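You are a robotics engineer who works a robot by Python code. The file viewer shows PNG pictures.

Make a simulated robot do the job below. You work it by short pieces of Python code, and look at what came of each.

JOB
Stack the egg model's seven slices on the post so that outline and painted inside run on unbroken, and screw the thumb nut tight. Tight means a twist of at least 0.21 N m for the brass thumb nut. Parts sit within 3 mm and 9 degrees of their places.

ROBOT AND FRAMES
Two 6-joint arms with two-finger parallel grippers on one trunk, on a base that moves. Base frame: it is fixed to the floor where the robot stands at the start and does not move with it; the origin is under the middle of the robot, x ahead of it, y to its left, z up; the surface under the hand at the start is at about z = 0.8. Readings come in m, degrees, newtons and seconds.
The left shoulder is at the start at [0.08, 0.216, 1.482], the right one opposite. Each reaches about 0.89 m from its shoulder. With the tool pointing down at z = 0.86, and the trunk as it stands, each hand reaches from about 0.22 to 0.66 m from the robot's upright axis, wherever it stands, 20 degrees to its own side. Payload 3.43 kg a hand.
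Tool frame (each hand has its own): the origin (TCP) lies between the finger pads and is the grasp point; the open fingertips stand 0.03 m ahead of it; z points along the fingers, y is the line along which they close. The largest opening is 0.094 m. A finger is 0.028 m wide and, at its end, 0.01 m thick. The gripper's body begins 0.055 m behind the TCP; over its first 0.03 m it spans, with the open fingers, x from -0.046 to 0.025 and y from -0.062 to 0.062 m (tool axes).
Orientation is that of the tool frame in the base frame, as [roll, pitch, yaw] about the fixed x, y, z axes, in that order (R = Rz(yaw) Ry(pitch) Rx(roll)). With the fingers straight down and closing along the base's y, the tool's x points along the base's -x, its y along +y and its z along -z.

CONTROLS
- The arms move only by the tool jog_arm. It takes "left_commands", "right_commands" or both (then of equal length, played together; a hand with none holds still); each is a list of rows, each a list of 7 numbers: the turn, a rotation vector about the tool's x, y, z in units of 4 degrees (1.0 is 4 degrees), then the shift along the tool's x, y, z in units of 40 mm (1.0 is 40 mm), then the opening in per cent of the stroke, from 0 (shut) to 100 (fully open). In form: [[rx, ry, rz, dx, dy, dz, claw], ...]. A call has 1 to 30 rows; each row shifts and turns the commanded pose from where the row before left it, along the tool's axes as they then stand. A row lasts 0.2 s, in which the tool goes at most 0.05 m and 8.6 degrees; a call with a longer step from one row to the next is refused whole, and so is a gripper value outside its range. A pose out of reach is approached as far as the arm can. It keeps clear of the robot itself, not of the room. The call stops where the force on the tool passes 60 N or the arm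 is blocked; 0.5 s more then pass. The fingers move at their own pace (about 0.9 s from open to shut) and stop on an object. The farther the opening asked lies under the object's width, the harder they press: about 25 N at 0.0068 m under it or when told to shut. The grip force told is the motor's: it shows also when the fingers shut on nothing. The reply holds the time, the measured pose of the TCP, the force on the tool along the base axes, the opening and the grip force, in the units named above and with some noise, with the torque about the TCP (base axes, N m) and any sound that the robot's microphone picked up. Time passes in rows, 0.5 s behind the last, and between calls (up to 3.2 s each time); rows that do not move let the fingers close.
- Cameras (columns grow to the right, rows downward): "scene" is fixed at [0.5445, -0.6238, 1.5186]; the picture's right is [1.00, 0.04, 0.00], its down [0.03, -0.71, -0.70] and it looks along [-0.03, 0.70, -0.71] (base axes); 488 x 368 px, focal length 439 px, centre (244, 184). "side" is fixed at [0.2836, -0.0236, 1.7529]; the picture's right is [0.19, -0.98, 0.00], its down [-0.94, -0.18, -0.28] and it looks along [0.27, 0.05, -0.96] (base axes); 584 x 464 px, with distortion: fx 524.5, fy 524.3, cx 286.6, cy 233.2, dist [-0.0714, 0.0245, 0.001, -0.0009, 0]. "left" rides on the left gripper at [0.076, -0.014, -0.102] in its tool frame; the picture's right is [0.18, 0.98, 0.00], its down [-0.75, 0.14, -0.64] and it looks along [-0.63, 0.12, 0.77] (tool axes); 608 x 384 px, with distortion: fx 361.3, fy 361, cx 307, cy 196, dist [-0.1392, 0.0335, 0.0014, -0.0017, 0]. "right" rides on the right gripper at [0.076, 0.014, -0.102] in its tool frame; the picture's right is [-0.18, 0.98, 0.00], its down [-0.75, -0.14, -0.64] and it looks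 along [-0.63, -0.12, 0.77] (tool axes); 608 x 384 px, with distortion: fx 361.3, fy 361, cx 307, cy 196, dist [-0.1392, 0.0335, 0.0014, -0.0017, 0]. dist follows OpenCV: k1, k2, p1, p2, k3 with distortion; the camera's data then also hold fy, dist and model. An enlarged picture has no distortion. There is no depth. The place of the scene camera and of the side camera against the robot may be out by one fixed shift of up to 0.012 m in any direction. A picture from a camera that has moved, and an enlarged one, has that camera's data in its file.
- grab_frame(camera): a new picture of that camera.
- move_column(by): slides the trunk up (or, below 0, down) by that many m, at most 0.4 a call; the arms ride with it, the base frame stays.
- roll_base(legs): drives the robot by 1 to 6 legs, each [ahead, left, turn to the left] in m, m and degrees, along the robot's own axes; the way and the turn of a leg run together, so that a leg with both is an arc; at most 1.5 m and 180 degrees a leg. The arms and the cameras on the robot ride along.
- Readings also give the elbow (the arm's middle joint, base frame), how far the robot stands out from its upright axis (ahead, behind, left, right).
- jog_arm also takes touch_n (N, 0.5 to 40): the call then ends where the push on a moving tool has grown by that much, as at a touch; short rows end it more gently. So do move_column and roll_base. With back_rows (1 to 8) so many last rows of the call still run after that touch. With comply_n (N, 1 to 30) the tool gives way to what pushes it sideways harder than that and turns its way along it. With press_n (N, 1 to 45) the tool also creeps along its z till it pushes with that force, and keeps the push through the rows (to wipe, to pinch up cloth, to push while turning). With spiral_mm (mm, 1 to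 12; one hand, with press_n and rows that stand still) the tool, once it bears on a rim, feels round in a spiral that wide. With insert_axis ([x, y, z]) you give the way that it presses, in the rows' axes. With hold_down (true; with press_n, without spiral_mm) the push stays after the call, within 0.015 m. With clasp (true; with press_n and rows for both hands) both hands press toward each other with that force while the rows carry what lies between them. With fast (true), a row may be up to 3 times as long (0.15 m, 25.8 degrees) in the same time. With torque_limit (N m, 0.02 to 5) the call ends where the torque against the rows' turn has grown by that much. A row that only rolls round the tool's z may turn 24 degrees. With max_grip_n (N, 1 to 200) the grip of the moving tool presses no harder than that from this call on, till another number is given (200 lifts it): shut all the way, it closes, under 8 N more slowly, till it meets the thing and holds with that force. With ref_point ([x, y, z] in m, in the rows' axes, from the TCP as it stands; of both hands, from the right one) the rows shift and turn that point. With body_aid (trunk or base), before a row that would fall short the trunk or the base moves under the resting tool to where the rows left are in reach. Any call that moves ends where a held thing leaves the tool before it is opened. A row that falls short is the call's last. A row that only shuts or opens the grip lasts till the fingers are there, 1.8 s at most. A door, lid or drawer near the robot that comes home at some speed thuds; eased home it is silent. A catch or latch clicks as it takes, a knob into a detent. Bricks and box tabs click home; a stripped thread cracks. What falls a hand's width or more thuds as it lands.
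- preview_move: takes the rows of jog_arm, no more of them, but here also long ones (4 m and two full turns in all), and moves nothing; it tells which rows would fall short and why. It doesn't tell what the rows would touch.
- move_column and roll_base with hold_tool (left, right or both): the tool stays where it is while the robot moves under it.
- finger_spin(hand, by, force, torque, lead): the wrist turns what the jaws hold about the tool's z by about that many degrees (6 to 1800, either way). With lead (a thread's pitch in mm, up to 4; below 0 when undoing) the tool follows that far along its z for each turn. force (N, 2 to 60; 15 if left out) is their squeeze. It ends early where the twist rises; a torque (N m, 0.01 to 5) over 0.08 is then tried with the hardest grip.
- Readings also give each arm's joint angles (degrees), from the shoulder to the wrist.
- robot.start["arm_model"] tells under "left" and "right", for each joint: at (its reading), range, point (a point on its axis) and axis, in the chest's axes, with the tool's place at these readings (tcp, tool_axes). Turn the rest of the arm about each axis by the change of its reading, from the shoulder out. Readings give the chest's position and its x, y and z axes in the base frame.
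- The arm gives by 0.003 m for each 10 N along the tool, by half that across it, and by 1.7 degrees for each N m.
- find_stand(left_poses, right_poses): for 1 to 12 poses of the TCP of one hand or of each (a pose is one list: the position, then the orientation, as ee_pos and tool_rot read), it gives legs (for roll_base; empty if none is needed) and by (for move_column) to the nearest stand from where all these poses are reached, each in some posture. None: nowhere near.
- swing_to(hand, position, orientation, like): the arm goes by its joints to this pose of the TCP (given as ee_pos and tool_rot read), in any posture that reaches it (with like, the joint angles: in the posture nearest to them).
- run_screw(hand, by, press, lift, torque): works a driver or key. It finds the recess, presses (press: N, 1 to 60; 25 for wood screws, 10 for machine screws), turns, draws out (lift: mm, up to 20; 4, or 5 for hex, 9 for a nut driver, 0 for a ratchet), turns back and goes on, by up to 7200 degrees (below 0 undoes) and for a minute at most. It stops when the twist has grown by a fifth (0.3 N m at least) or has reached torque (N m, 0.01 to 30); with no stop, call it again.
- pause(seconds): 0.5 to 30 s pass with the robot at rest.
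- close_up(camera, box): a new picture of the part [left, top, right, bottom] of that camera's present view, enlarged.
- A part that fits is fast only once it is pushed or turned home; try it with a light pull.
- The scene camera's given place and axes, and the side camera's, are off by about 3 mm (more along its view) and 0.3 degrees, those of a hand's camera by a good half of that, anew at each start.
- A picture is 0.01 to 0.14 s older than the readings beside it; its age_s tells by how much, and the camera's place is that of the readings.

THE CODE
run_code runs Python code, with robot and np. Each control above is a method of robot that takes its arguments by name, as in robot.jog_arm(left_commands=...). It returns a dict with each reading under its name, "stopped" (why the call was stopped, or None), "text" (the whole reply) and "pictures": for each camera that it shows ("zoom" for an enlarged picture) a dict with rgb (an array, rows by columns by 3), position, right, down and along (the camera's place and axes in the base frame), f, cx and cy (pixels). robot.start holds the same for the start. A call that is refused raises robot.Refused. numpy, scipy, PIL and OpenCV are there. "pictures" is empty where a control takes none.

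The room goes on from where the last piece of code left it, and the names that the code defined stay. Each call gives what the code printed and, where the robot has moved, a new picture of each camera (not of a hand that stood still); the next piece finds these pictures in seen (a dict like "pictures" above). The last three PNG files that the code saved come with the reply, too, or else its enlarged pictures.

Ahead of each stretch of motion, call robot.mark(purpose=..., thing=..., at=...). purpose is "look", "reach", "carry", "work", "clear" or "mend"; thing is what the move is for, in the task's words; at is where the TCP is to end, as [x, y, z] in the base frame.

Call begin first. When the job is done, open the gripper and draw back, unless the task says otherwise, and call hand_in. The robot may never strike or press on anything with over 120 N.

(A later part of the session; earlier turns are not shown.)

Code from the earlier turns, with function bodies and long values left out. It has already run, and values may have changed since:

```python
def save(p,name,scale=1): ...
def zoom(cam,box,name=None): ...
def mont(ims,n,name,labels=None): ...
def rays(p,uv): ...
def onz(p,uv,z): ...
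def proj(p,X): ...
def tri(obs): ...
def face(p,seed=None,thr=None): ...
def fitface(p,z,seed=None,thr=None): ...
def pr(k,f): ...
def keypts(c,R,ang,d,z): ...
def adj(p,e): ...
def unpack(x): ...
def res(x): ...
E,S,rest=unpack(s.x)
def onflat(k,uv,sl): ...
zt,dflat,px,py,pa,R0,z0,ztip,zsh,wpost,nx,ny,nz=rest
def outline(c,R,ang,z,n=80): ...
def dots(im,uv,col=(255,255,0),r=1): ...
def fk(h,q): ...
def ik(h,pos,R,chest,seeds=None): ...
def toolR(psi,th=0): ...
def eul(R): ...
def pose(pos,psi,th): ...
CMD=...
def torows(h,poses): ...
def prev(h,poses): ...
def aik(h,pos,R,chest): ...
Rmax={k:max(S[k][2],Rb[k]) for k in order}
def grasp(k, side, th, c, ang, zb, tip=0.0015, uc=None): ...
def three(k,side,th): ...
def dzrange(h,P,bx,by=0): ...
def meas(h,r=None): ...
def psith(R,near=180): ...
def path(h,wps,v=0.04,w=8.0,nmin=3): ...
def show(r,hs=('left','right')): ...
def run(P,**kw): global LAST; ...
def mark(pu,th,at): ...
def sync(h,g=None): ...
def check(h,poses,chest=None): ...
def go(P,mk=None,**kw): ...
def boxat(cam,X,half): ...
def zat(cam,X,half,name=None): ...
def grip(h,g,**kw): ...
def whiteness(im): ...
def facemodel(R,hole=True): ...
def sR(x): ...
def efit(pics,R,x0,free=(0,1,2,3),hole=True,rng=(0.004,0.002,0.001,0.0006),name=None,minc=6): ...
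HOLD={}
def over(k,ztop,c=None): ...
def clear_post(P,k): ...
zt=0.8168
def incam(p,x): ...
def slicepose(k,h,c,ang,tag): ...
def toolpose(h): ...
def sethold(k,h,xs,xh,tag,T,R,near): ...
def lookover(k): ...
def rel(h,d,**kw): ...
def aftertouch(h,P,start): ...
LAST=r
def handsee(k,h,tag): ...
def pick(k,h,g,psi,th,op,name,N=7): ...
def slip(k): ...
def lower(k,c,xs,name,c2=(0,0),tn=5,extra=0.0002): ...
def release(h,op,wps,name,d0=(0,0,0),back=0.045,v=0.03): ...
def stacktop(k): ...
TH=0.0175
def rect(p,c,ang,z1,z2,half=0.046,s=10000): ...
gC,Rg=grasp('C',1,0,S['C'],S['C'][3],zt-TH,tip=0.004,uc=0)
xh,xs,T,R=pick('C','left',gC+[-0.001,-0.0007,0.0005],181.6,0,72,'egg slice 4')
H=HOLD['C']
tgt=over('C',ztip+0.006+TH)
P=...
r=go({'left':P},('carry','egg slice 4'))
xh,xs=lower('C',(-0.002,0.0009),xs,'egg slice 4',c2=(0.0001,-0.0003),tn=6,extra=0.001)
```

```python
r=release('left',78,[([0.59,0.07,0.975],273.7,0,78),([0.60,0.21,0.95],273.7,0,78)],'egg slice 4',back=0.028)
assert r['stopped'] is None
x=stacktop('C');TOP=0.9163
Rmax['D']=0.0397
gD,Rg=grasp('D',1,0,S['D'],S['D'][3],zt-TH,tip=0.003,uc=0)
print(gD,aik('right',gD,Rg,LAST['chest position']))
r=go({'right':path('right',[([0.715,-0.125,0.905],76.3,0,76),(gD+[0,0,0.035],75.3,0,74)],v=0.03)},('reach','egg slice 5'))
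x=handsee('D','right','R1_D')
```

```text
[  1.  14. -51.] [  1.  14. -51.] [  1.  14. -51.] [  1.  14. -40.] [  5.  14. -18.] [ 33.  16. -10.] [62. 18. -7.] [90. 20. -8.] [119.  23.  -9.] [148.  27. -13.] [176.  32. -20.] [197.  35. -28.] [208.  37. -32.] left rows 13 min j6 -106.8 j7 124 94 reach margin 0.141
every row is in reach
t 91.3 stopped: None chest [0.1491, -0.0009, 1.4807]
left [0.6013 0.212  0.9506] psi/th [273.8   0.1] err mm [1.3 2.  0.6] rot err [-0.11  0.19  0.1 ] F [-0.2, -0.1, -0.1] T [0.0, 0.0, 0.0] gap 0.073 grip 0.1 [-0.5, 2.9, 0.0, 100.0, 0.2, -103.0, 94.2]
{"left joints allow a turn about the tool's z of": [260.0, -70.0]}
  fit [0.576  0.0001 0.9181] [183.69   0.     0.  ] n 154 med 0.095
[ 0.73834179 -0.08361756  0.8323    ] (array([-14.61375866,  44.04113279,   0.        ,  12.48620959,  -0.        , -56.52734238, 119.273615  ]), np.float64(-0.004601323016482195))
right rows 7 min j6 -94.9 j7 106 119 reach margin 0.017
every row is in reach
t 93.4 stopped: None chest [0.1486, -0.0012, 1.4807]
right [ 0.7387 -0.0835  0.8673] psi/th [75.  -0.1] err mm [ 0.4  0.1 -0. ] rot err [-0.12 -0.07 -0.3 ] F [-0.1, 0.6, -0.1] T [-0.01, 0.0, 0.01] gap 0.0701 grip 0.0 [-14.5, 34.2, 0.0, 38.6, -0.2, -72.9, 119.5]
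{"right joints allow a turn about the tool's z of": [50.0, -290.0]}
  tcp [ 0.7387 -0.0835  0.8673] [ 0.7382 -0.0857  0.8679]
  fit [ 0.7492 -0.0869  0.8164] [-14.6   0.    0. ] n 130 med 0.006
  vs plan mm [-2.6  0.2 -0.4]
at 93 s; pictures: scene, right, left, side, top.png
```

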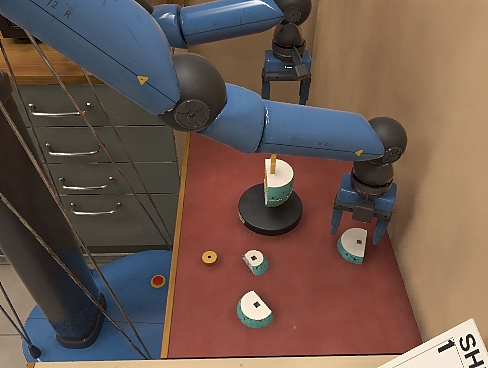

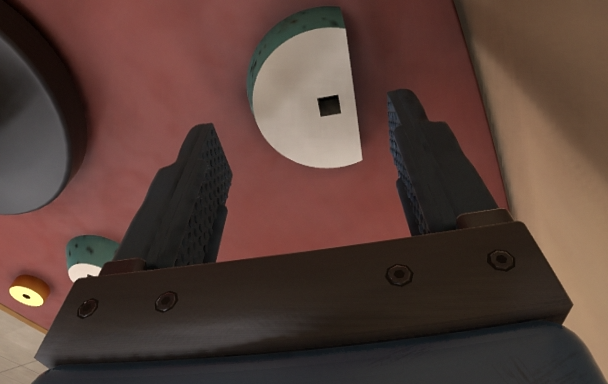

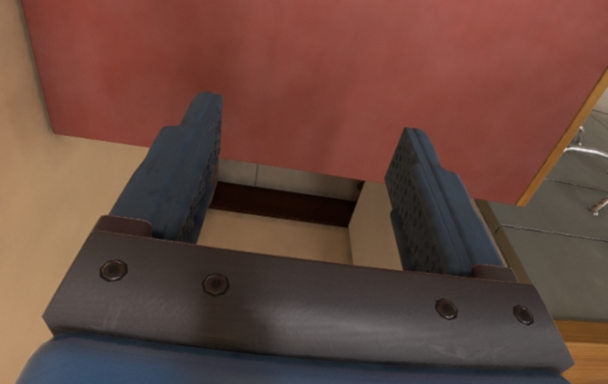

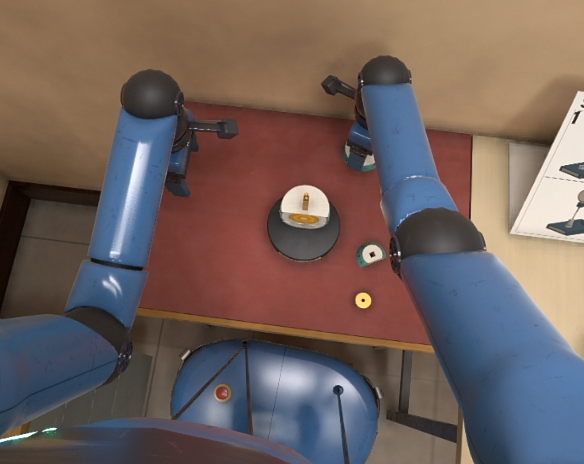

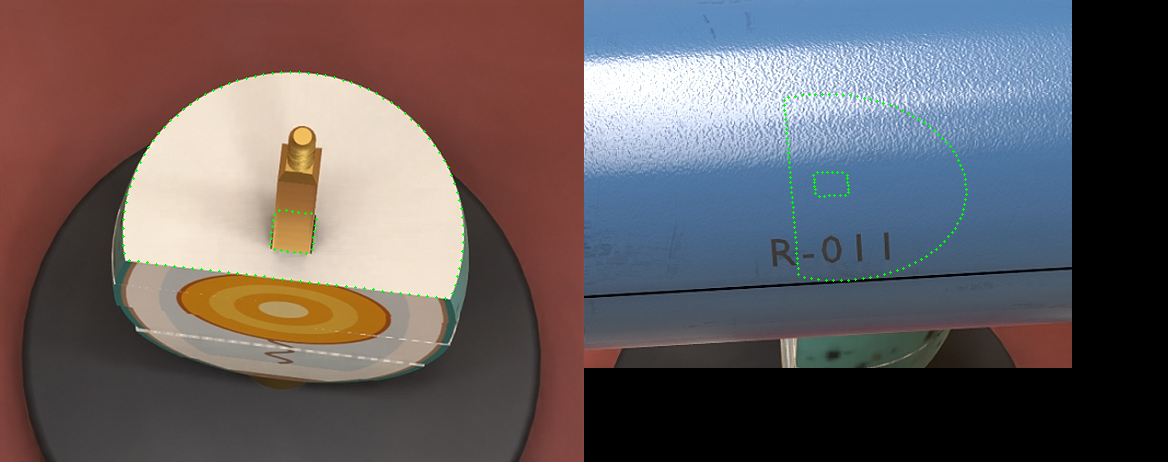

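```python
def column(by,pu,name,h):
    global LAST
    mark(pu,name,CMD[h][0]+[0,0,by]);z=LAST['chest position'][2]
    r=robot.move_column(by=by);LAST=r
    for k in CMD: CMD[k][0]=CMD[k][0]+[0,0,r['chest position'][2]-z]
    show(r,[h]);return r
r=column(-0.0355,'reach','egg slice 5','right')
assert r['stopped'] is None and abs(r['right_contact_force'][2])<3 and r['right_ee_pos'][2]<0.8345
r=grip('right',0,max_grip_n=7)
xh,xs=slicepose('D','right',[*S['D'][:2],zt],S['D'][3],'D_g');T,R=toolpose('right')
xs[2]=zt;sethold('D','right',xs,xh,'D_g',T,R,273);H=HOLD['D']
```

```text
t 94.5 stopped: None chest [0.1483, 0.0005, 1.4465]
right [ 0.7383 -0.0836  0.8329] psi/th [75.1 -0.1] err mm [-0.   0.  -0.2] rot err [-0.12 -0.07 -0.2 ] F [-0.1, 0.2, -0.8] T [0.01, -0.03, 0.04] gap 0.0701 grip 0.1 [-14.5, 34.1, 0.0, 38.7, -0.2, -72.9, 119.5]
t 96.4 stopped: None chest [0.1487, 0.0006, 1.4464]
right [ 0.7395 -0.0844  0.8322] psi/th [75.  -0.1] err mm [ 1.2 -0.8 -0.9] rot err [-0.1   0.03 -0.3 ] F [-0.3, 0.2, 0.2] T [0.04, -0.01, 0.02] gap 0.0514 grip 6.0 [-14.5, 34.3, 0.0, 38.3, -0.2, -72.7, 119.5]
{'left_mean force': [0.03, -0.23, 0.32], 'right_mean force': [0.01, -0.03, 0.16], "right joints allow a turn about the tool's z of": [50.0, -290.0]}
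  fit [ 0.7504 -0.0864  0.8172] [-15.14   0.     0.  ] n 128 med 0.056
  fit [ 0.7505 -0.0864  0.8171] [-15.15   0.04   0.35] n 128 med 0.052
  in cam mm [ 12.08 -18.4  137.81]
  fit [ 0.7537 -0.0874  0.8166] [-14.72   0.     0.  ] n 120 med 0.060
  fit [ 0.7537 -0.0873  0.8167] [-14.74   0.3   -0.14] n 122 med 0.053
  tcp [ 0.7395 -0.0844  0.8322] [ 0.7383 -0.084   0.8329]
hold [ 0.8 15.1 15.8] 273.16557698836914 -0.1
at 96 s; pictures: scene, right, left, side, D_g.png
```

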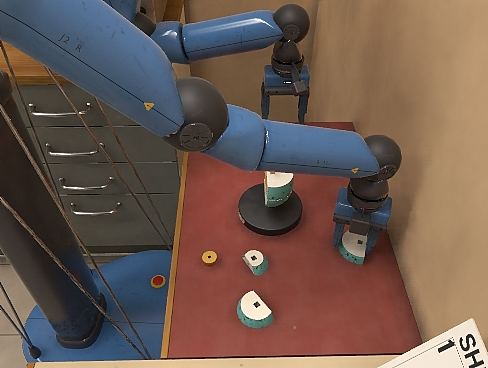

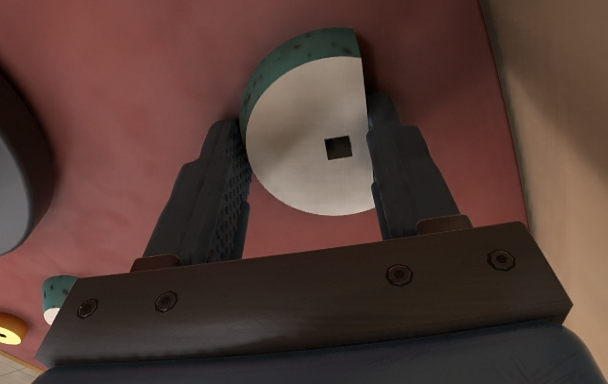

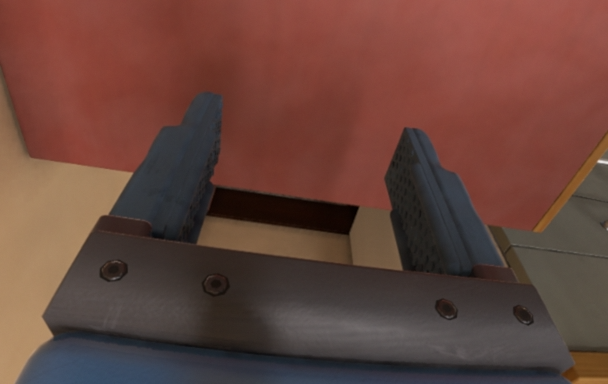

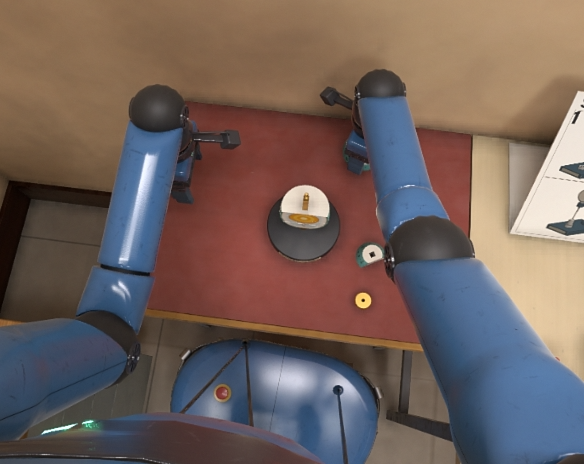

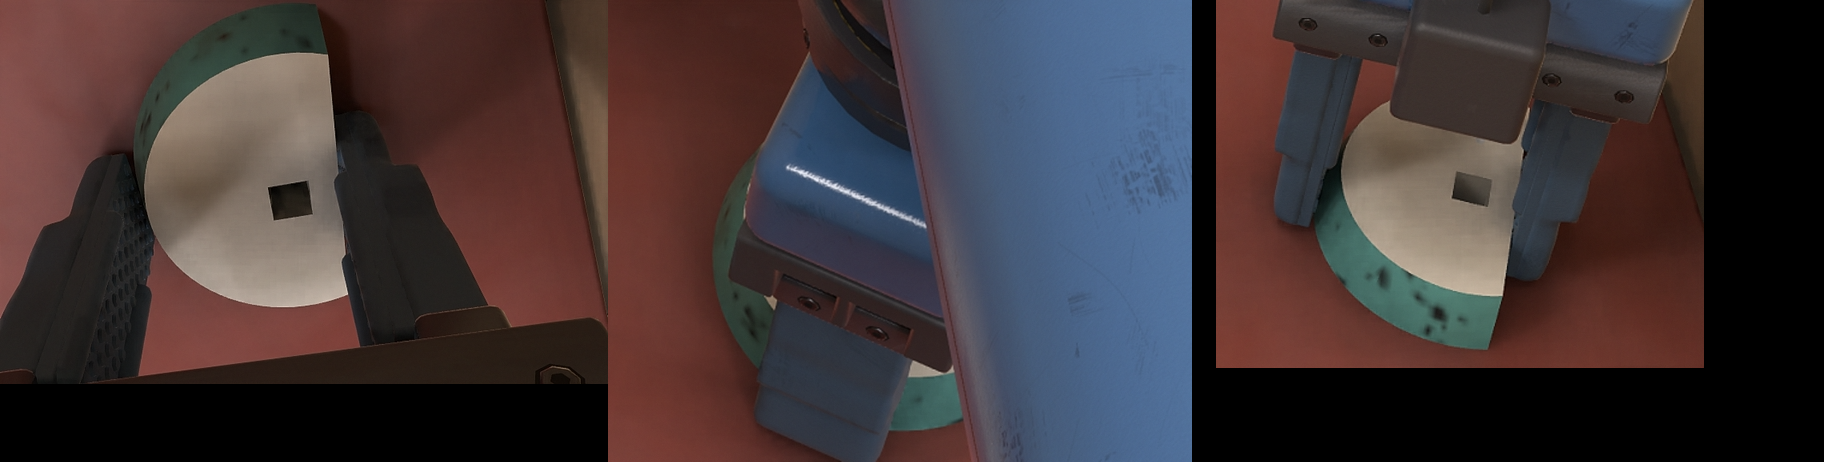

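```python
H['o']=np.array([0.0008,0.014,0.0158]);H['th']=0;H['psi']=273.4
r=column(0.05,'carry','egg slice 5','right')
assert r['stopped'] is None and slip('D')<0.0005
tgt=over('D',ztip+0.006+TH)
P=path('right',[([0.69,-0.066,0.97],195,0,0),([0.645,-0.036,tgt[2]+0.009],258,0,0),(tgt,H['psi'],H['th'],0)],v=0.026,w=8.2)
clear_post(P,'D')
r=go({'right':P},('carry','egg slice 5'))
assert r['stopped'] is None
xh,xs=lookover('D')
```

```text
t 97.6 stopped: None chest [0.1505, 0.0006, 1.4955]
right [ 0.7397 -0.084   0.8823] psi/th [75.  -0.1] err mm [ 1.4 -0.4  0.1] rot err [-0.1   0.03 -0.3 ] F [0.2, 0.0, -0.2] T [-0.03, 0.05, 0.02] gap 0.0514 grip 6.0 [-14.5, 34.1, 0.0, 38.7, -0.2, -72.9, 119.5]
  tcp [ 0.7397 -0.084   0.8823] [ 0.7392 -0.0842  0.8819]
  fit [ 0.7526 -0.0859  0.8668] [-14.96   0.     0.  ] n 126 med 0.053
  fit [ 0.7526 -0.0859  0.8666] [-15.02  -0.01   0.41] n 126 med 0.019
  slip mm [0.03 0.03 0.06]
(195,-131) (193,-128) (190,-122) (187,-117) (183,-112) (178,-106) (173,-101) (168,-95) (162,-89) (156,-82) (150,-76) (144,-70) (138,-63) (132,-57) (125,-50) (119,-43) (114,-35) (108,-26) (102,-16) (96,-6) (89,3) (81,10) (71,14) (54,14) (29,11) (10,8) (0,6) 
right rows 27 min j6 -110.9 j7 116 -62 reach margin 0.021
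every row is in reach
t 103.5 stopped: None chest [0.15, 0.0006, 1.4955]
right [0.5905 0.0005 1.0225] psi/th [273.5   0.4] err mm [ 0.3 -1.2  1. ] rot err [-0.39 -0.12  0.1 ] F [0.4, 0.0, -1.0] T [0.0, 0.04, 0.0] gap 0.0514 grip 6.1 [-31.2, 11.9, 0.0, 98.8, -0.4, -110.8, -62.4]
{"right joints allow a turn about the tool's z of": [230.0, -110.0]}
  tcp [0.5905 0.0005 1.0225] [0.5902 0.0018 1.0213]
  fit [0.5781 0.0005 1.0057] [183.08   0.     0.  ] n 119 med 0.058
  fit [0.578  0.0003 1.0059] [183.28  -0.27  -0.39] n 119 med 0.048
  slip mm [ 0.05  0.02 -0.08]
  fit [0.5779 0.0001 1.0067] [183.16   0.     0.  ] n 130 med 0.068
  model [ 0.5765 -0.0006  1.0061] off post mm [ 1.69 -0.01] gap mm 7.0 yaw -0.29
at 103 s; pictures: scene, right, left, side, f2.png, hole.png
```

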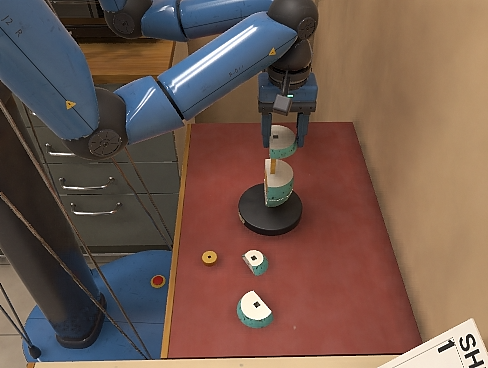

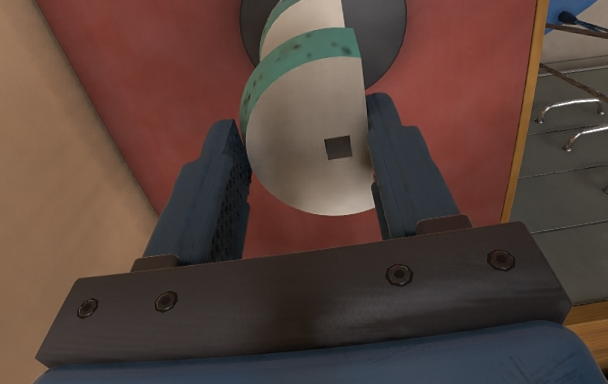

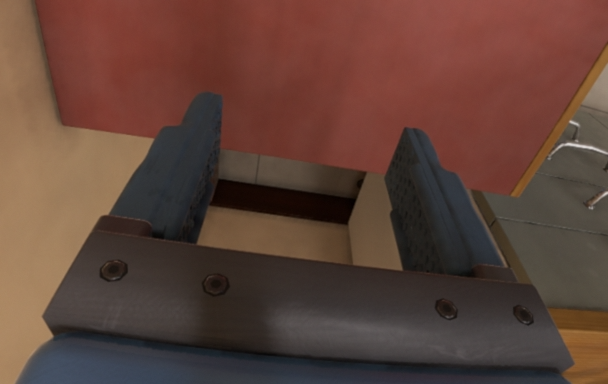

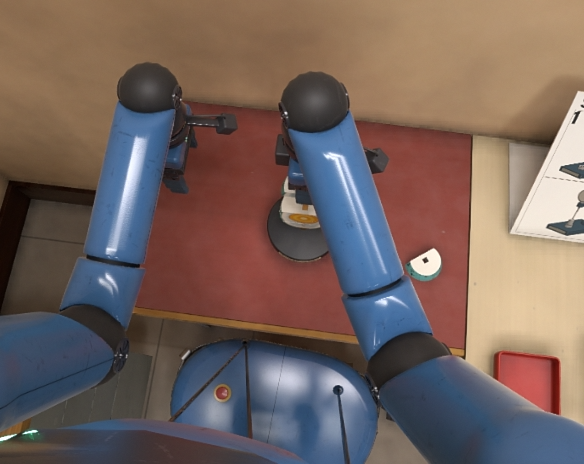

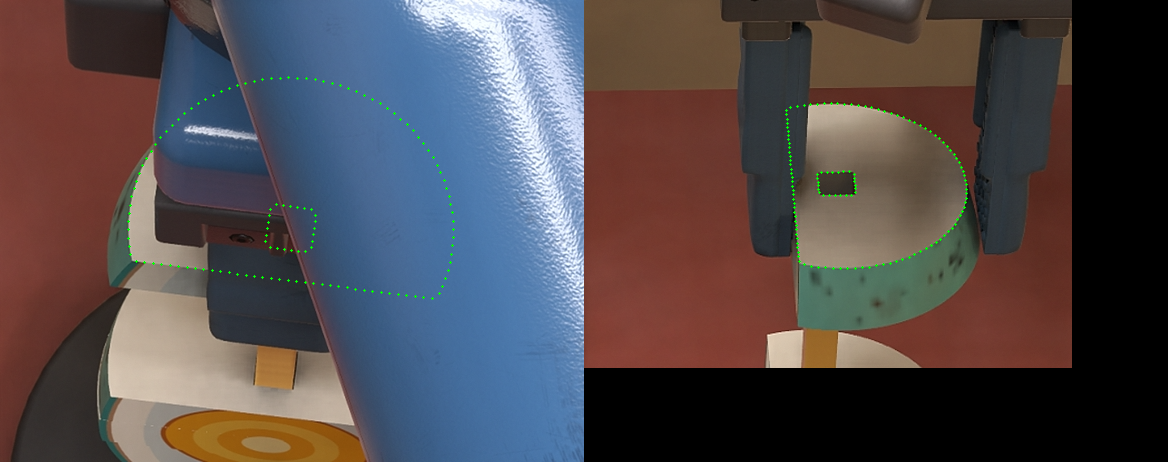

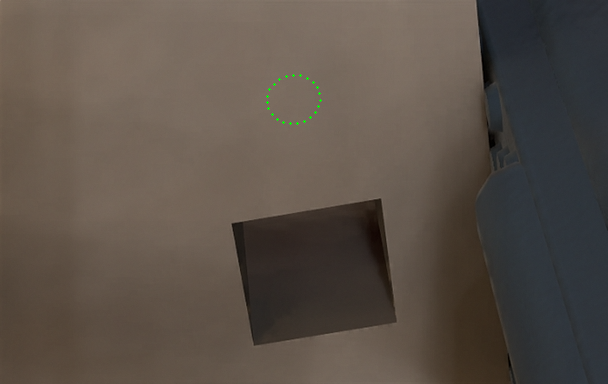

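```python
xh,xs=lower('D',(-0.0018,0.0001),xs,'egg slice 5',c2=(-0.0001,0.0002),tn=6,extra=0.0007)
```

```text
right rows 8 min j6 -110.0 j7 -62 -62 reach margin 0.142
every row is in reach
t 106.7 stopped: None chest [0.1507, 0.0006, 1.4954]
right [0.5895 0.0021 0.9488] psi/th [273.4   0.3] err mm [1.2 0.1 0.9] rot err [-0.29 -0.12  0.  ] F [0.6, 1.4, 0.9] T [0.01, -0.03, -0.02] gap 0.0513 grip 5.6 [-31.3, 10.2, 0.0, 87.9, -0.3, -98.2, -62.2]
{"right joints allow a turn about the tool's z of": [230.0, -110.0]}
  tcp [0.5895 0.0021 0.9488] [0.5897 0.002  0.9486]
  fit [ 0.5761 -0.0001  0.9353] [183.43   0.     0.  ] n 94 med 0.031
  fit [0.5762 0.0001 0.9349] [183.12   0.34  -0.15] n 95 med 0.012
  slip mm [ 0.12 -0.01  0.15]
  fit [ 0.5761 -0.0001  0.9339] [182.88   0.     0.  ] n 110 med 0.058
  model [0.5757 0.0004 0.9329] off post mm [-0.09 -0.19] gap mm -65.8 yaw -0.57
above seat mm 0.07
at 107 s; pictures: scene, right, side, f2.png, hole.png
```

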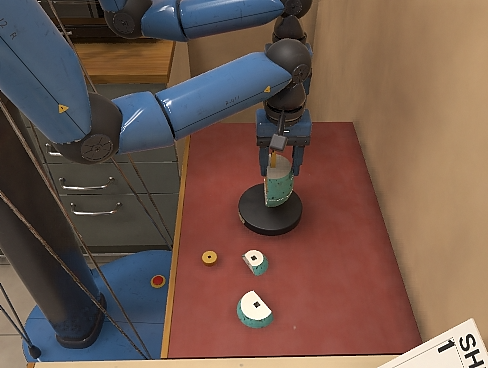

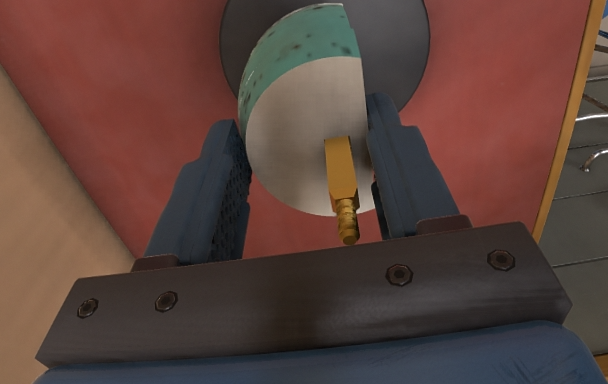

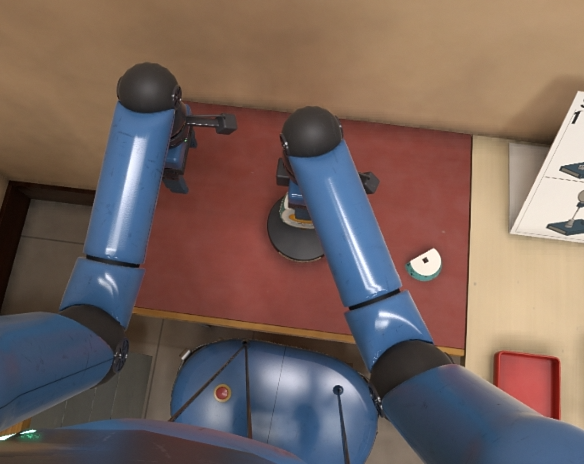

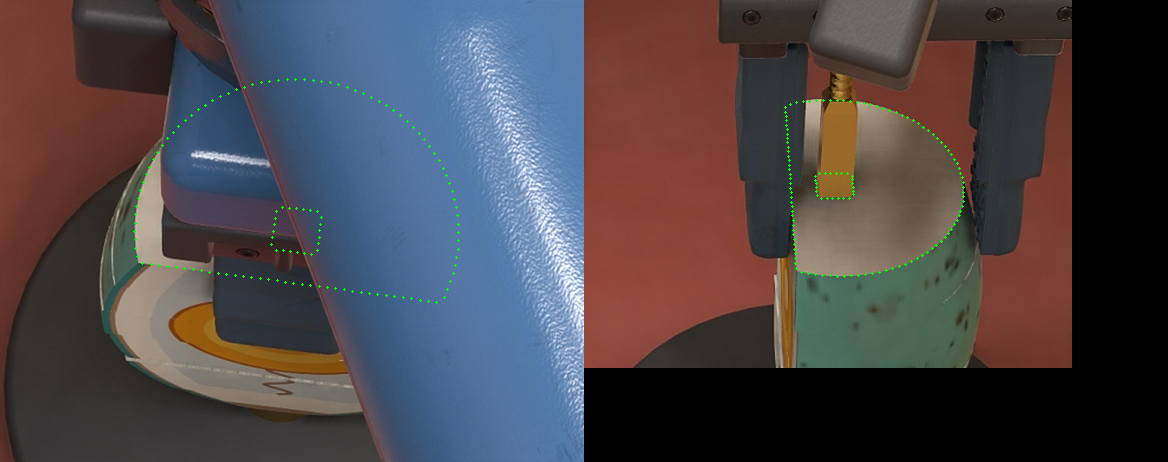

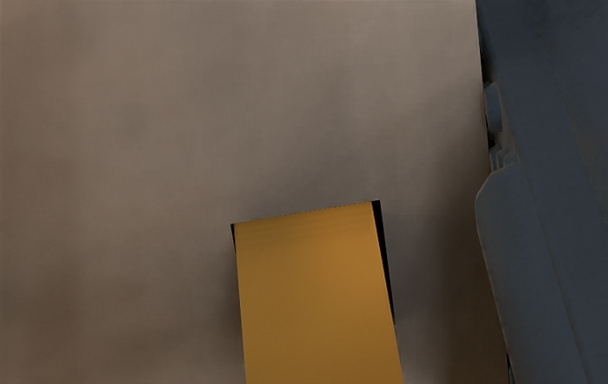

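```python
Rmax['G']=0.0348
gG,Rg=grasp('G',1,0,S['G'],S['G'][3],zt-TH,tip=0.0025,uc=0)
r=release('right',72,[([0.591,-0.055,0.982],268,0,72),([0.565,-0.17,0.94],195,0,70),(gG+[0,0,0.035],129.4,0,68)],'egg slice 5',back=0.026)
assert r['stopped'] is None
x=stacktop('D');TOP=0.9338
x=handsee('G','right','R1_G')
assert np.linalg.norm(x[:2]-S['G'][:2])<0.004
e=toolpose('right')[0]-CMD['right'][0];print('err',e)
xh,xs,T,R=pick('G','right',gG-e*0.7+[-0.0005,0,0],129.5,0,63,'egg slice 6')
xs[2]=zt;sethold('G','right',xs,xh,'G_g',T,R,273);H=HOLD['G']
```

```text
[  1.  12. -34.] [  1.  12. -34.] [  1.  12. -34.] [  1.  12. -23.] [-6. 12. -5.] [-34.  14.  -1.] [-62.  19.  -0.] [-82.  30.  -3.] [-93.  44.  -6.] [-98.  59. -11.] [-100.   76.  -15.] [-97.  93. -20.] [-91. 111. -25.] [-82. 128. -31.] right rows 25 min j6 -105.2 j7 -62 46 reach margin 0.143
every row is in reach
t 112.6 stopped: None chest [0.1508, 0.0003, 1.4953]
right [ 0.5448 -0.2407  0.8678] psi/th [129.5   0.1] err mm [ 1.3 -0.9  1. ] rot err [0.08 0.06 0.1 ] F [-0.5, 0.2, 0.7] T [-0.06, 0.01, -0.05] gap 0.0643 grip 0.1 [4.6, -5.5, 0.0, 91.5, -0.1, -86.0, 45.9]
{"right joints allow a turn about the tool's z of": [120.0, -210.0]}
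  fit [ 0.5761 -0.0003  0.9342] [183.26   0.     0.  ] n 243 med 0.095
  tcp [ 0.5448 -0.2407  0.8678] [ 0.5459 -0.2411  0.8672]
  fit [ 0.5521 -0.2328  0.8164] [39.68  0.    0.  ] n 130 med 0.004
  vs plan mm [-0.2 -0.1 -0.4]
  tcp [ 0.5448 -0.2407  0.8678] [ 0.5459 -0.2411  0.8672]
err [ 0.00184402 -0.00106832  0.0006944 ]
right rows 4 min j6 -84.8 j7 46 46 reach margin 0.129
every row is in reach
t 113.9 stopped: None chest [0.1508, 0.0002, 1.4953]
right [ 0.5426 -0.2404  0.8328] psi/th [129.5   0.1] err mm [ 0.9 -1.3  1.5] rot err [0.01 0.14 0.  ] F [0.5, 0.5, 0.5] T [0.02, -0.02, -0.01] gap 0.058 grip 0.1 [4.4, -4.3, 0.0, 83.8, -0.1, -79.7, 46.1]
{"right joints allow a turn about the tool's z of": [120.0, -210.0]}
t 115.1 stopped: None chest [0.1508, 0.0003, 1.4953]
right [ 0.5423 -0.2404  0.8327] psi/th [129.5   0.2] err mm [ 0.6 -1.3  1.4] rot err [0.09 0.2  0.  ] F [-0.1, 0.1, 0.2] T [-0.01, 0.0, -0.01] gap 0.0457 grip 6.1 [4.4, -4.3, 0.0, 83.8, -0.1, -79.7, 46.1]
{'left_mean force': [-0.37, 0.0, 0.27], 'right_mean force': [-0.2, 0.02, 0.05], "right joints allow a turn about the tool's z of": [120.0, -210.0]}
  fit [ 0.5496 -0.2324  0.8172] [39.54  0.    0.  ] n 119 med 0.039
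  fit [ 0.5496 -0.2325  0.817 ] [39.46 -0.35  0.21] n 119 med 0.011
  in cam mm [  9.35 -18.66 138.54]
  fit [ 0.5512 -0.2337  0.8161] [40.1  0.   0. ] n 114 med 0.058
  fit [ 0.551  -0.2337  0.816 ] [41.05 -0.47  1.17] n 115 med 0.041
  tcp [ 0.5423 -0.2404  0.8327] [ 0.5442 -0.2399  0.8321]
hold [-0.1 10.2 15.6] 272.8450057279886 0.2
at 115 s; pictures: scene, right, side, top.png, G_g.png
```

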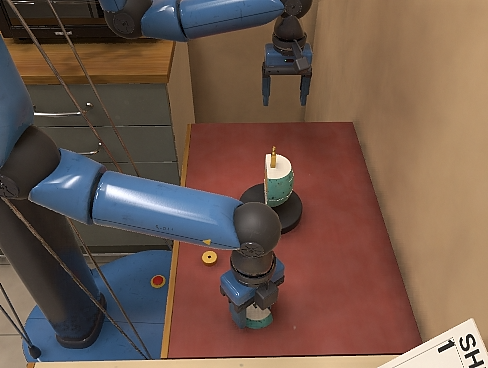

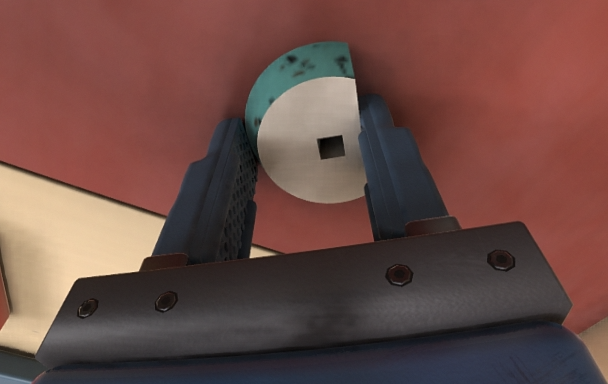

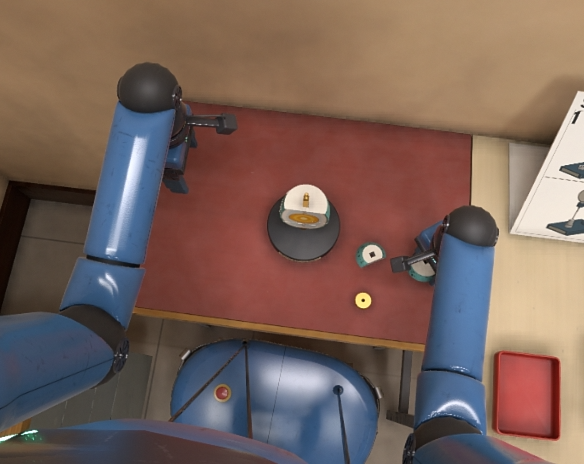

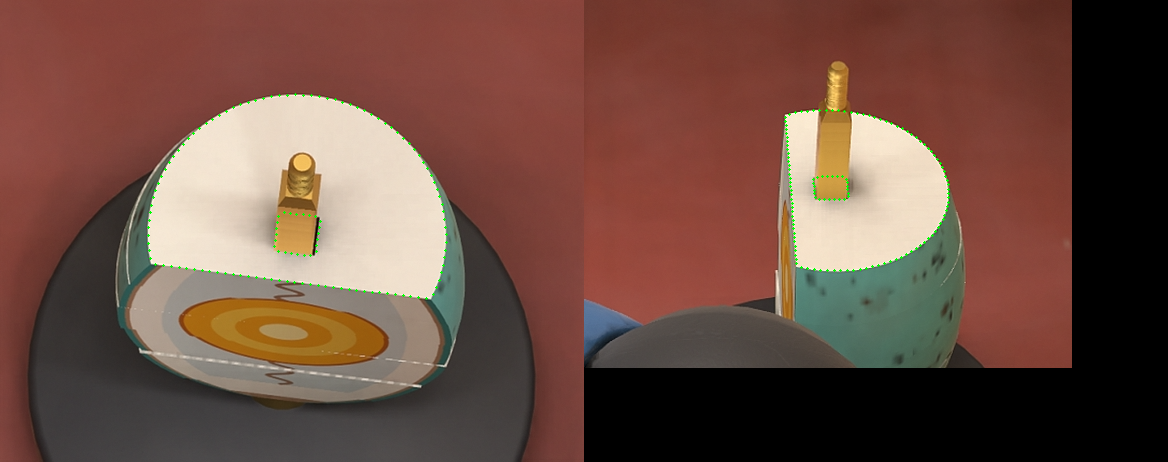

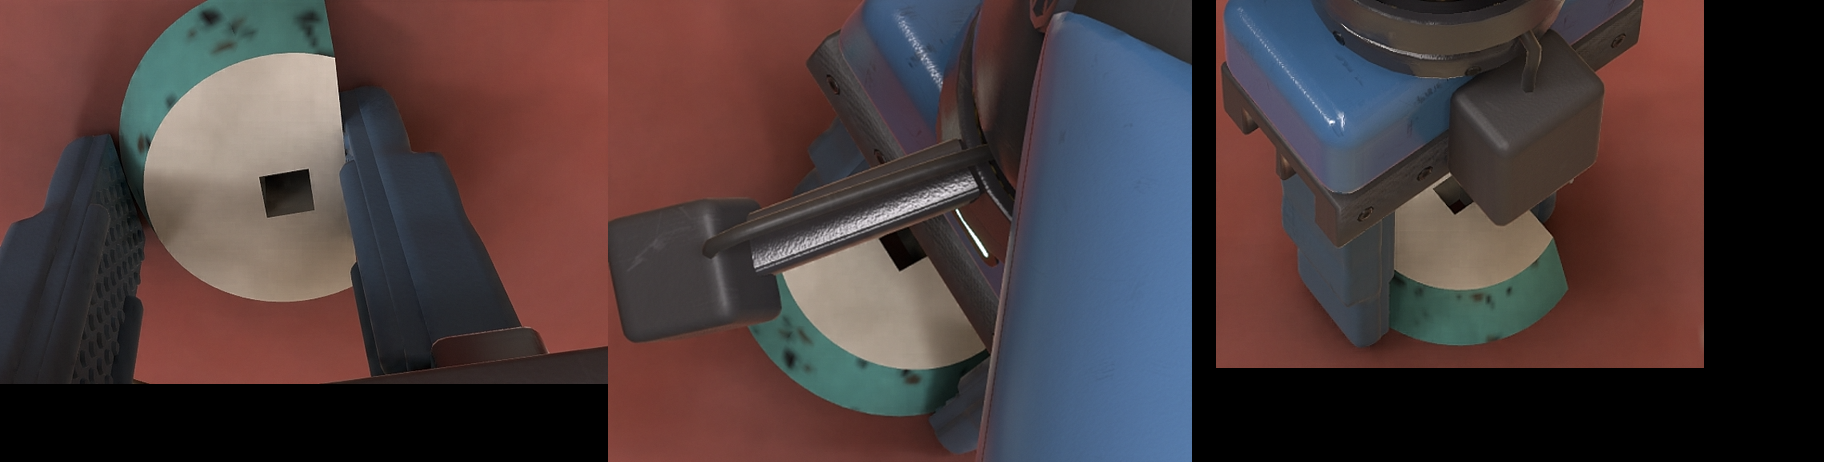

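```python
H['o']=np.array([0.001,0.0112,0.0162]);H['th']=0;H['psi']=273.5
r=go({'right':path('right',[(CMD['right'][0]+[0.001,0.001,0.012],134,0,0)],v=0.008)},('carry','egg slice 6'))
assert r['stopped'] is None and slip('G')<0.0005
tgt=over('G',ztip+0.0055+TH,(px-0.0016,py+0.0002))
P=path('right',[([0.575,-0.17,0.945],205,0,0),([0.595,-0.055,tgt[2]+0.009],264,0,0),(tgt,H['psi'],H['th'],0)],v=0.026,w=8.2)
clear_post(P,'G')
r=go({'right':P},('carry','egg slice 6'))
assert r['stopped'] is None
xh,xs=lookover('G')
```

```text
right rows 3 min j6 -81.6 j7 45 42 reach margin 0.131
every row is in reach
t 116.2 stopped: None chest [0.1509, 0.0002, 1.4953]
right [ 0.5441 -0.2385  0.843 ] psi/th [133.9   0. ] err mm [ 1.4 -0.4 -0.3] rot err [-0.21  0.22 -0.1 ] F [-0.1, 0.2, 0.2] T [0.01, 0.02, 0.01] gap 0.0456 grip 6.2 [4.1, -4.8, 0.0, 86.5, -0.1, -81.9, 42.1]
{"right joints allow a turn about the tool's z of": [130.0, -210.0]}
  tcp [ 0.5441 -0.2385  0.843 ] [ 0.5445 -0.2383  0.8438]
  fit [ 0.5491 -0.2316  0.8286] [43.85  0.    0.  ] n 117 med 0.036
  fit [ 0.5491 -0.2316  0.8285] [43.84 -0.31  0.15] n 117 med 0.025
  slip mm [-0.07  0.02  0.07]
(229,-168) (225,-159) (218,-147) (211,-136) (203,-124) (194,-112) (185,-101) (176,-89) (166,-78) (156,-66) (146,-53) (135,-39) (123,-25) (110,-12) (95,1) (76,11) (53,14) (29,12) (9,8) (2,5) 
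right rows 20 min j6 -113.4 j7 39 -62 reach margin 0.141
every row is in reach
t 120.5 stopped: None chest [0.151, 0.0005, 1.4953]
right [0.5861 0.0028 1.0212] psi/th [273.6   0.1] err mm [ 0.3  0.8 -0.2] rot err [-0.11  0.09  0.1 ] F [-0.6, 1.1, -0.8] T [-0.01, 0.0, 0.03] gap 0.0456 grip 5.5 [-31.4, 11.5, 0.0, 99.4, 0.1, -110.9, -62.0]
{"right joints allow a turn about the tool's z of": [230.0, -110.0]}
  tcp [0.5861 0.0028 1.0212] [0.5876 0.0031 1.0214]
  fit [0.576  0.0019 1.0052] [183.59   0.     0.  ] n 106 med 0.049
  fit [0.576 0.002 1.005] [183.45   0.16   0.43] n 106 med 0.009
  slip mm [ 0.09 -0.14  0.18]
  fit [0.5762 0.0006 1.0054] [182.79   0.     0.  ] n 113 med 0.063
  model [0.5757 0.0012 1.0051] off post mm [-0.05  0.49] gap mm 5.7 yaw -0.65
at 120 s; pictures: scene, right, side, f2.png, hole.png
```

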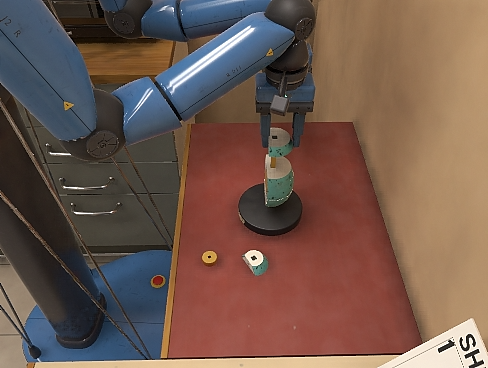

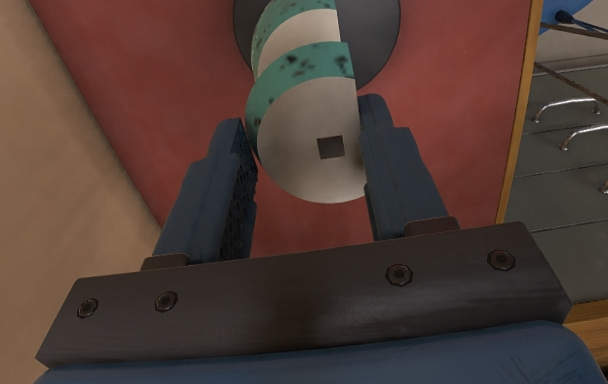

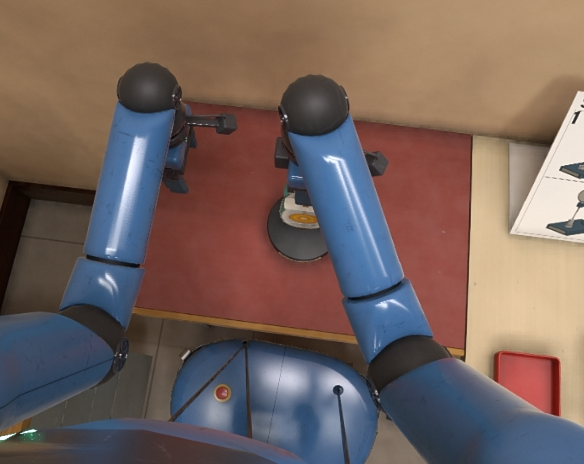

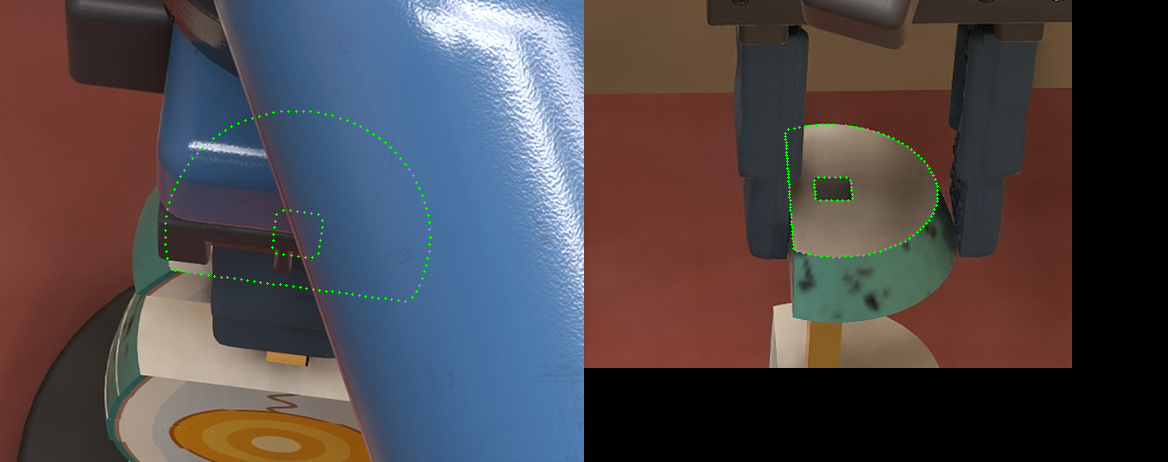

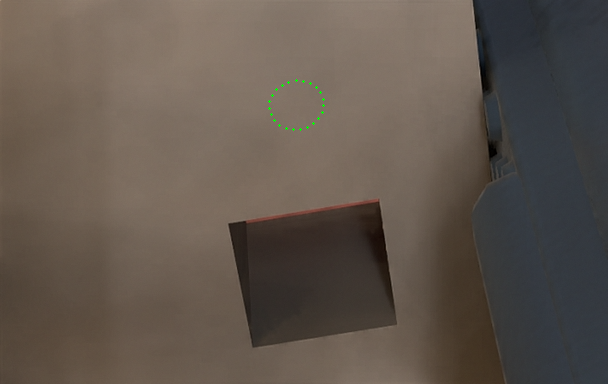

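```python
xh,xs=lower('G',(0.0,-0.0002),xs,'egg slice 6',c2=(0,0.0001),tn=6,extra=0.0006)
```

```text
right rows 7 min j6 -110.3 j7 -62 -62 reach margin 0.157
every row is in reach
t 123.0 stopped: None chest [0.1509, 0.0009, 1.4953]
right [0.5859 0.0025 0.9689] psi/th [273.4  -0.1] err mm [0.1 0.6 2.2] rot err [ 0.09  0.11 -0.1 ] F [0.1, 2.2, 0.0] T [0.02, 0.03, -0.01] gap 0.0456 grip 5.8 [-31.1, 10.0, 0.0, 91.7, 0.2, -101.6, -62.1]
{"right joints allow a turn about the tool's z of": [230.0, -110.0]}
  tcp [0.5859 0.0025 0.9689] [0.5883 0.0018 0.9682]
  fit [0.5773 0.0006 0.9534] [183.49   0.     0.  ] n 96 med 0.049
  fit [0.5773 0.0006 0.9534] [183.46   0.08   0.39] n 96 med 0.029
  slip mm [ 0.07 -0.18  0.36]
  fit [ 0.5765 -0.001   0.9532] [182.97   0.     0.  ] n 85 med 0.066
  model [0.576  0.0005 0.9524] off post mm [ 0.23 -1.12] gap mm -46.5 yaw -0.48
above seat mm 1.87
at 123 s; pictures: scene, right, side, f2.png, hole.png
```

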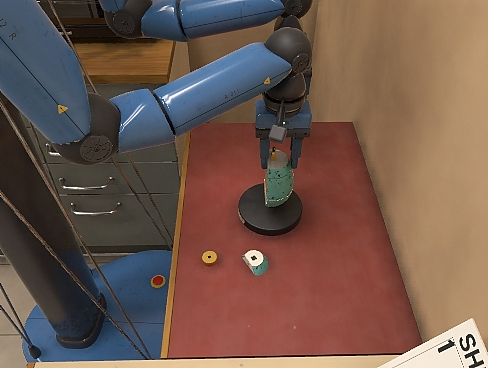

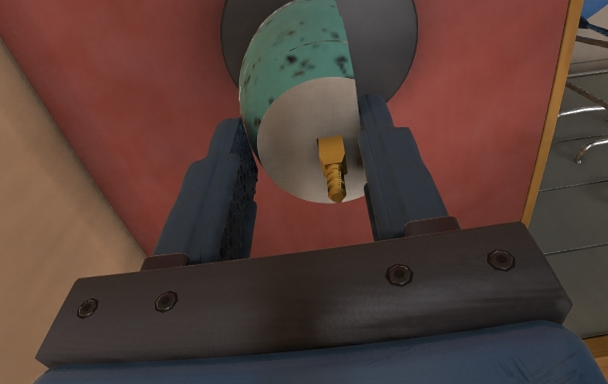

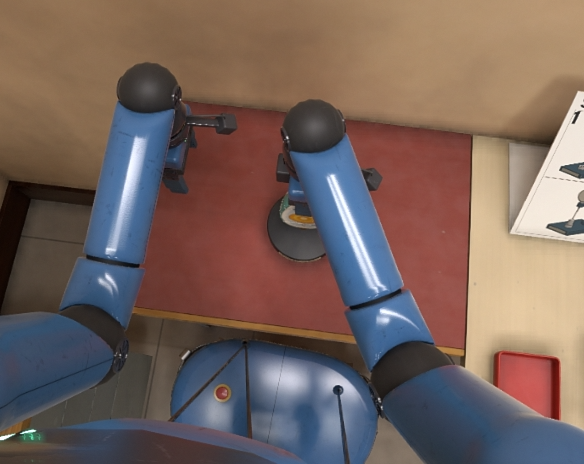

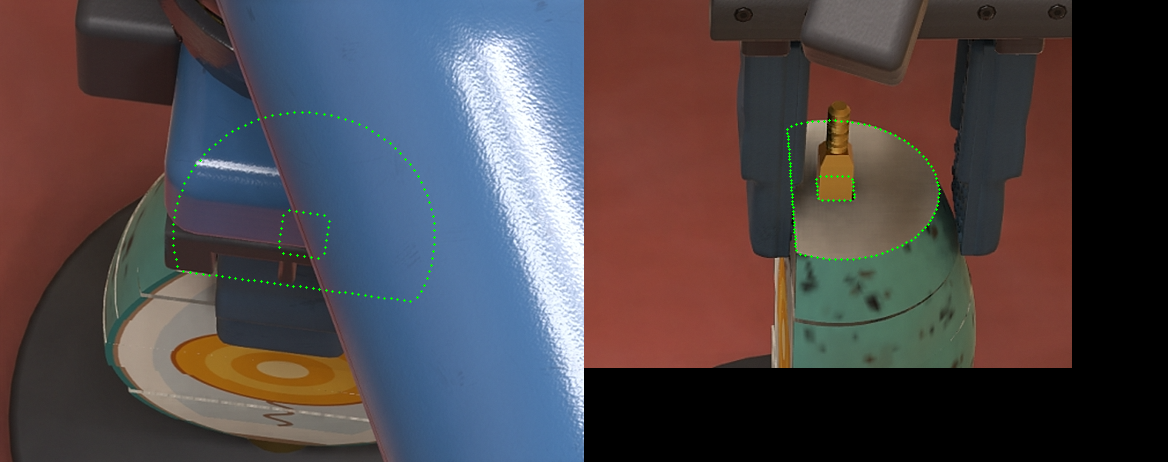

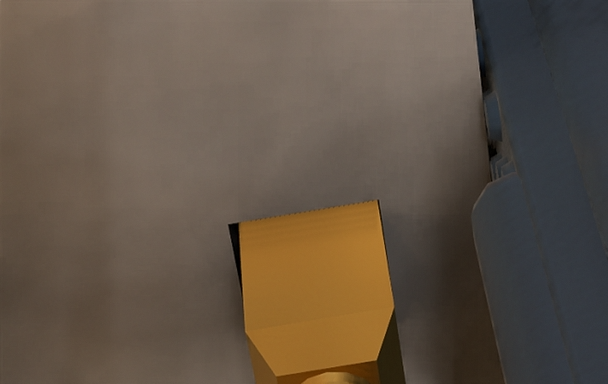

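```python
Rmax['F']=0.0275
gF,Rg=grasp('F',1,0,S['F'],S['F'][3],zt-TH,tip=0.002,uc=0)
r=release('right',66,[([0.585,-0.05,0.995],276,0,66),([0.565,-0.105,0.94],293,0,63),(gF+[0,0,0.035],303.2,0,60)],'egg slice 6',d0=(0,0.0005,-0.0017),back=0.026)
assert r['stopped'] is None
x=stacktop('G');TOP=0.9513
x=handsee('F','right','R1_F')
assert np.linalg.norm(x[:2]-S['F'][:2])<0.004
e=toolpose('right')[0]-CMD['right'][0];print('err',e)
xh,xs,T,R=pick('F','right',gF-e*0.7,303.2,0,56,'egg slice 7 (top)')
xs[2]=zt;sethold('F','right',xs,xh,'F_g',T,R,273);H=HOLD['F']
```

```text
[  2.  10. -17.] [  2.  10. -17.] [  2.  10. -17.] [  2.  10. -17.] [ 2. 10. -6.] [-6.  9. 11.] [-35.   6.  13.] [-63.  -2.   9.] [-81. -21.  -9.] [-90. -43. -32.] [-95. -62. -56.] [-97. -78. -83.] [ -96.  -89. -105.] [ -95.  -93. -116.] right rows 14 min j6 -107.2 j7 -62 -108 reach margin 0.146
every row is in reach
t 126.7 stopped: None chest [0.1509, 0.0001, 1.4953]
right [ 0.5511 -0.1302  0.8682] psi/th [303.3  -0.1] err mm [0.2 0.  1.9] rot err [0.08 0.05 0.1 ] F [-0.2, 0.8, 0.0] T [-0.04, 0.03, 0.01] gap 0.0559 grip 0.0 [-14.7, -2.8, 0.0, 88.7, 0.1, -86.0, -108.6]
{"right joints allow a turn about the tool's z of": [280.0, -60.0]}
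  fit [ 0.5766 -0.0001  0.9511] [183.32   0.     0.  ] n 143 med 0.060
  tcp [ 0.5511 -0.1302  0.8682] [ 0.5526 -0.1306  0.8671]
  fit [ 0.5447 -0.132   0.8178] [-146.59    0.      0.  ] n 130 med 0.031
  vs plan mm [0.3 2.5 1. ]
  tcp [ 0.5511 -0.1302  0.8682] [ 0.5526 -0.1306  0.8671]
err [ 0.00094222 -0.00015653  0.00134734]
right rows 4 min j6 -84.6 j7 -108 -108 reach margin 0.117
every row is in reach
t 128.0 stopped: None chest [0.1508, 0.0002, 1.4953]
right [ 0.5511 -0.1315  0.8304] psi/th [303.3  -0.1] err mm [ 0.9 -1.4  0. ] rot err [0.03 0.14 0.1 ] F [0.4, 1.3, -0.2] T [0.0, 0.01, -0.04] gap 0.053 grip 0.0 [-14.7, -1.5, 0.0, 80.4, 0.1, -79.1, -108.6]
{"right joints allow a turn about the tool's z of": [280.0, -60.0]}
t 129.5 stopped: None chest [0.1507, 0.0002, 1.4953]
right [ 0.551  -0.1314  0.8304] psi/th [303.3  -0.1] err mm [ 0.8 -1.3  0. ] rot err [0.08 0.05 0.1 ] F [-1.2, 0.3, 0.5] T [0.06, -0.02, -0.01] gap 0.0396 grip 6.7 [-14.7, -1.5, 0.0, 80.5, 0.1, -79.1, -108.6]
{'left_mean force': [0.03, 0.08, 0.06], 'right_mean force': [-0.16, 0.2, 0.54], "right joints allow a turn about the tool's z of": [280.0, -60.0]}
  fit [ 0.5437 -0.1335  0.8186] [-146.38    0.      0.  ] n 95 med 0.017
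  fit [ 0.5437 -0.1334  0.8184] [-146.72    0.15    0.26] n 95 med 0.025
  in cam mm [  6.69 -14.41 138.33]
  fit [ 0.5438 -0.135   0.8172] [-145.8    0.     0. ] n 90 med 0.060
  fit [ 0.5438 -0.135   0.8172] [-145.96    0.37    0.16] n 92 med 0.008
  tcp [ 0.551  -0.1314  0.8304] [ 0.5513 -0.1308  0.8304]
hold [-0.8  8.3 13.6] 272.5507268181078 -0.10000000000000002
at 130 s; pictures: scene, right, side, top.png, F_g.png
```

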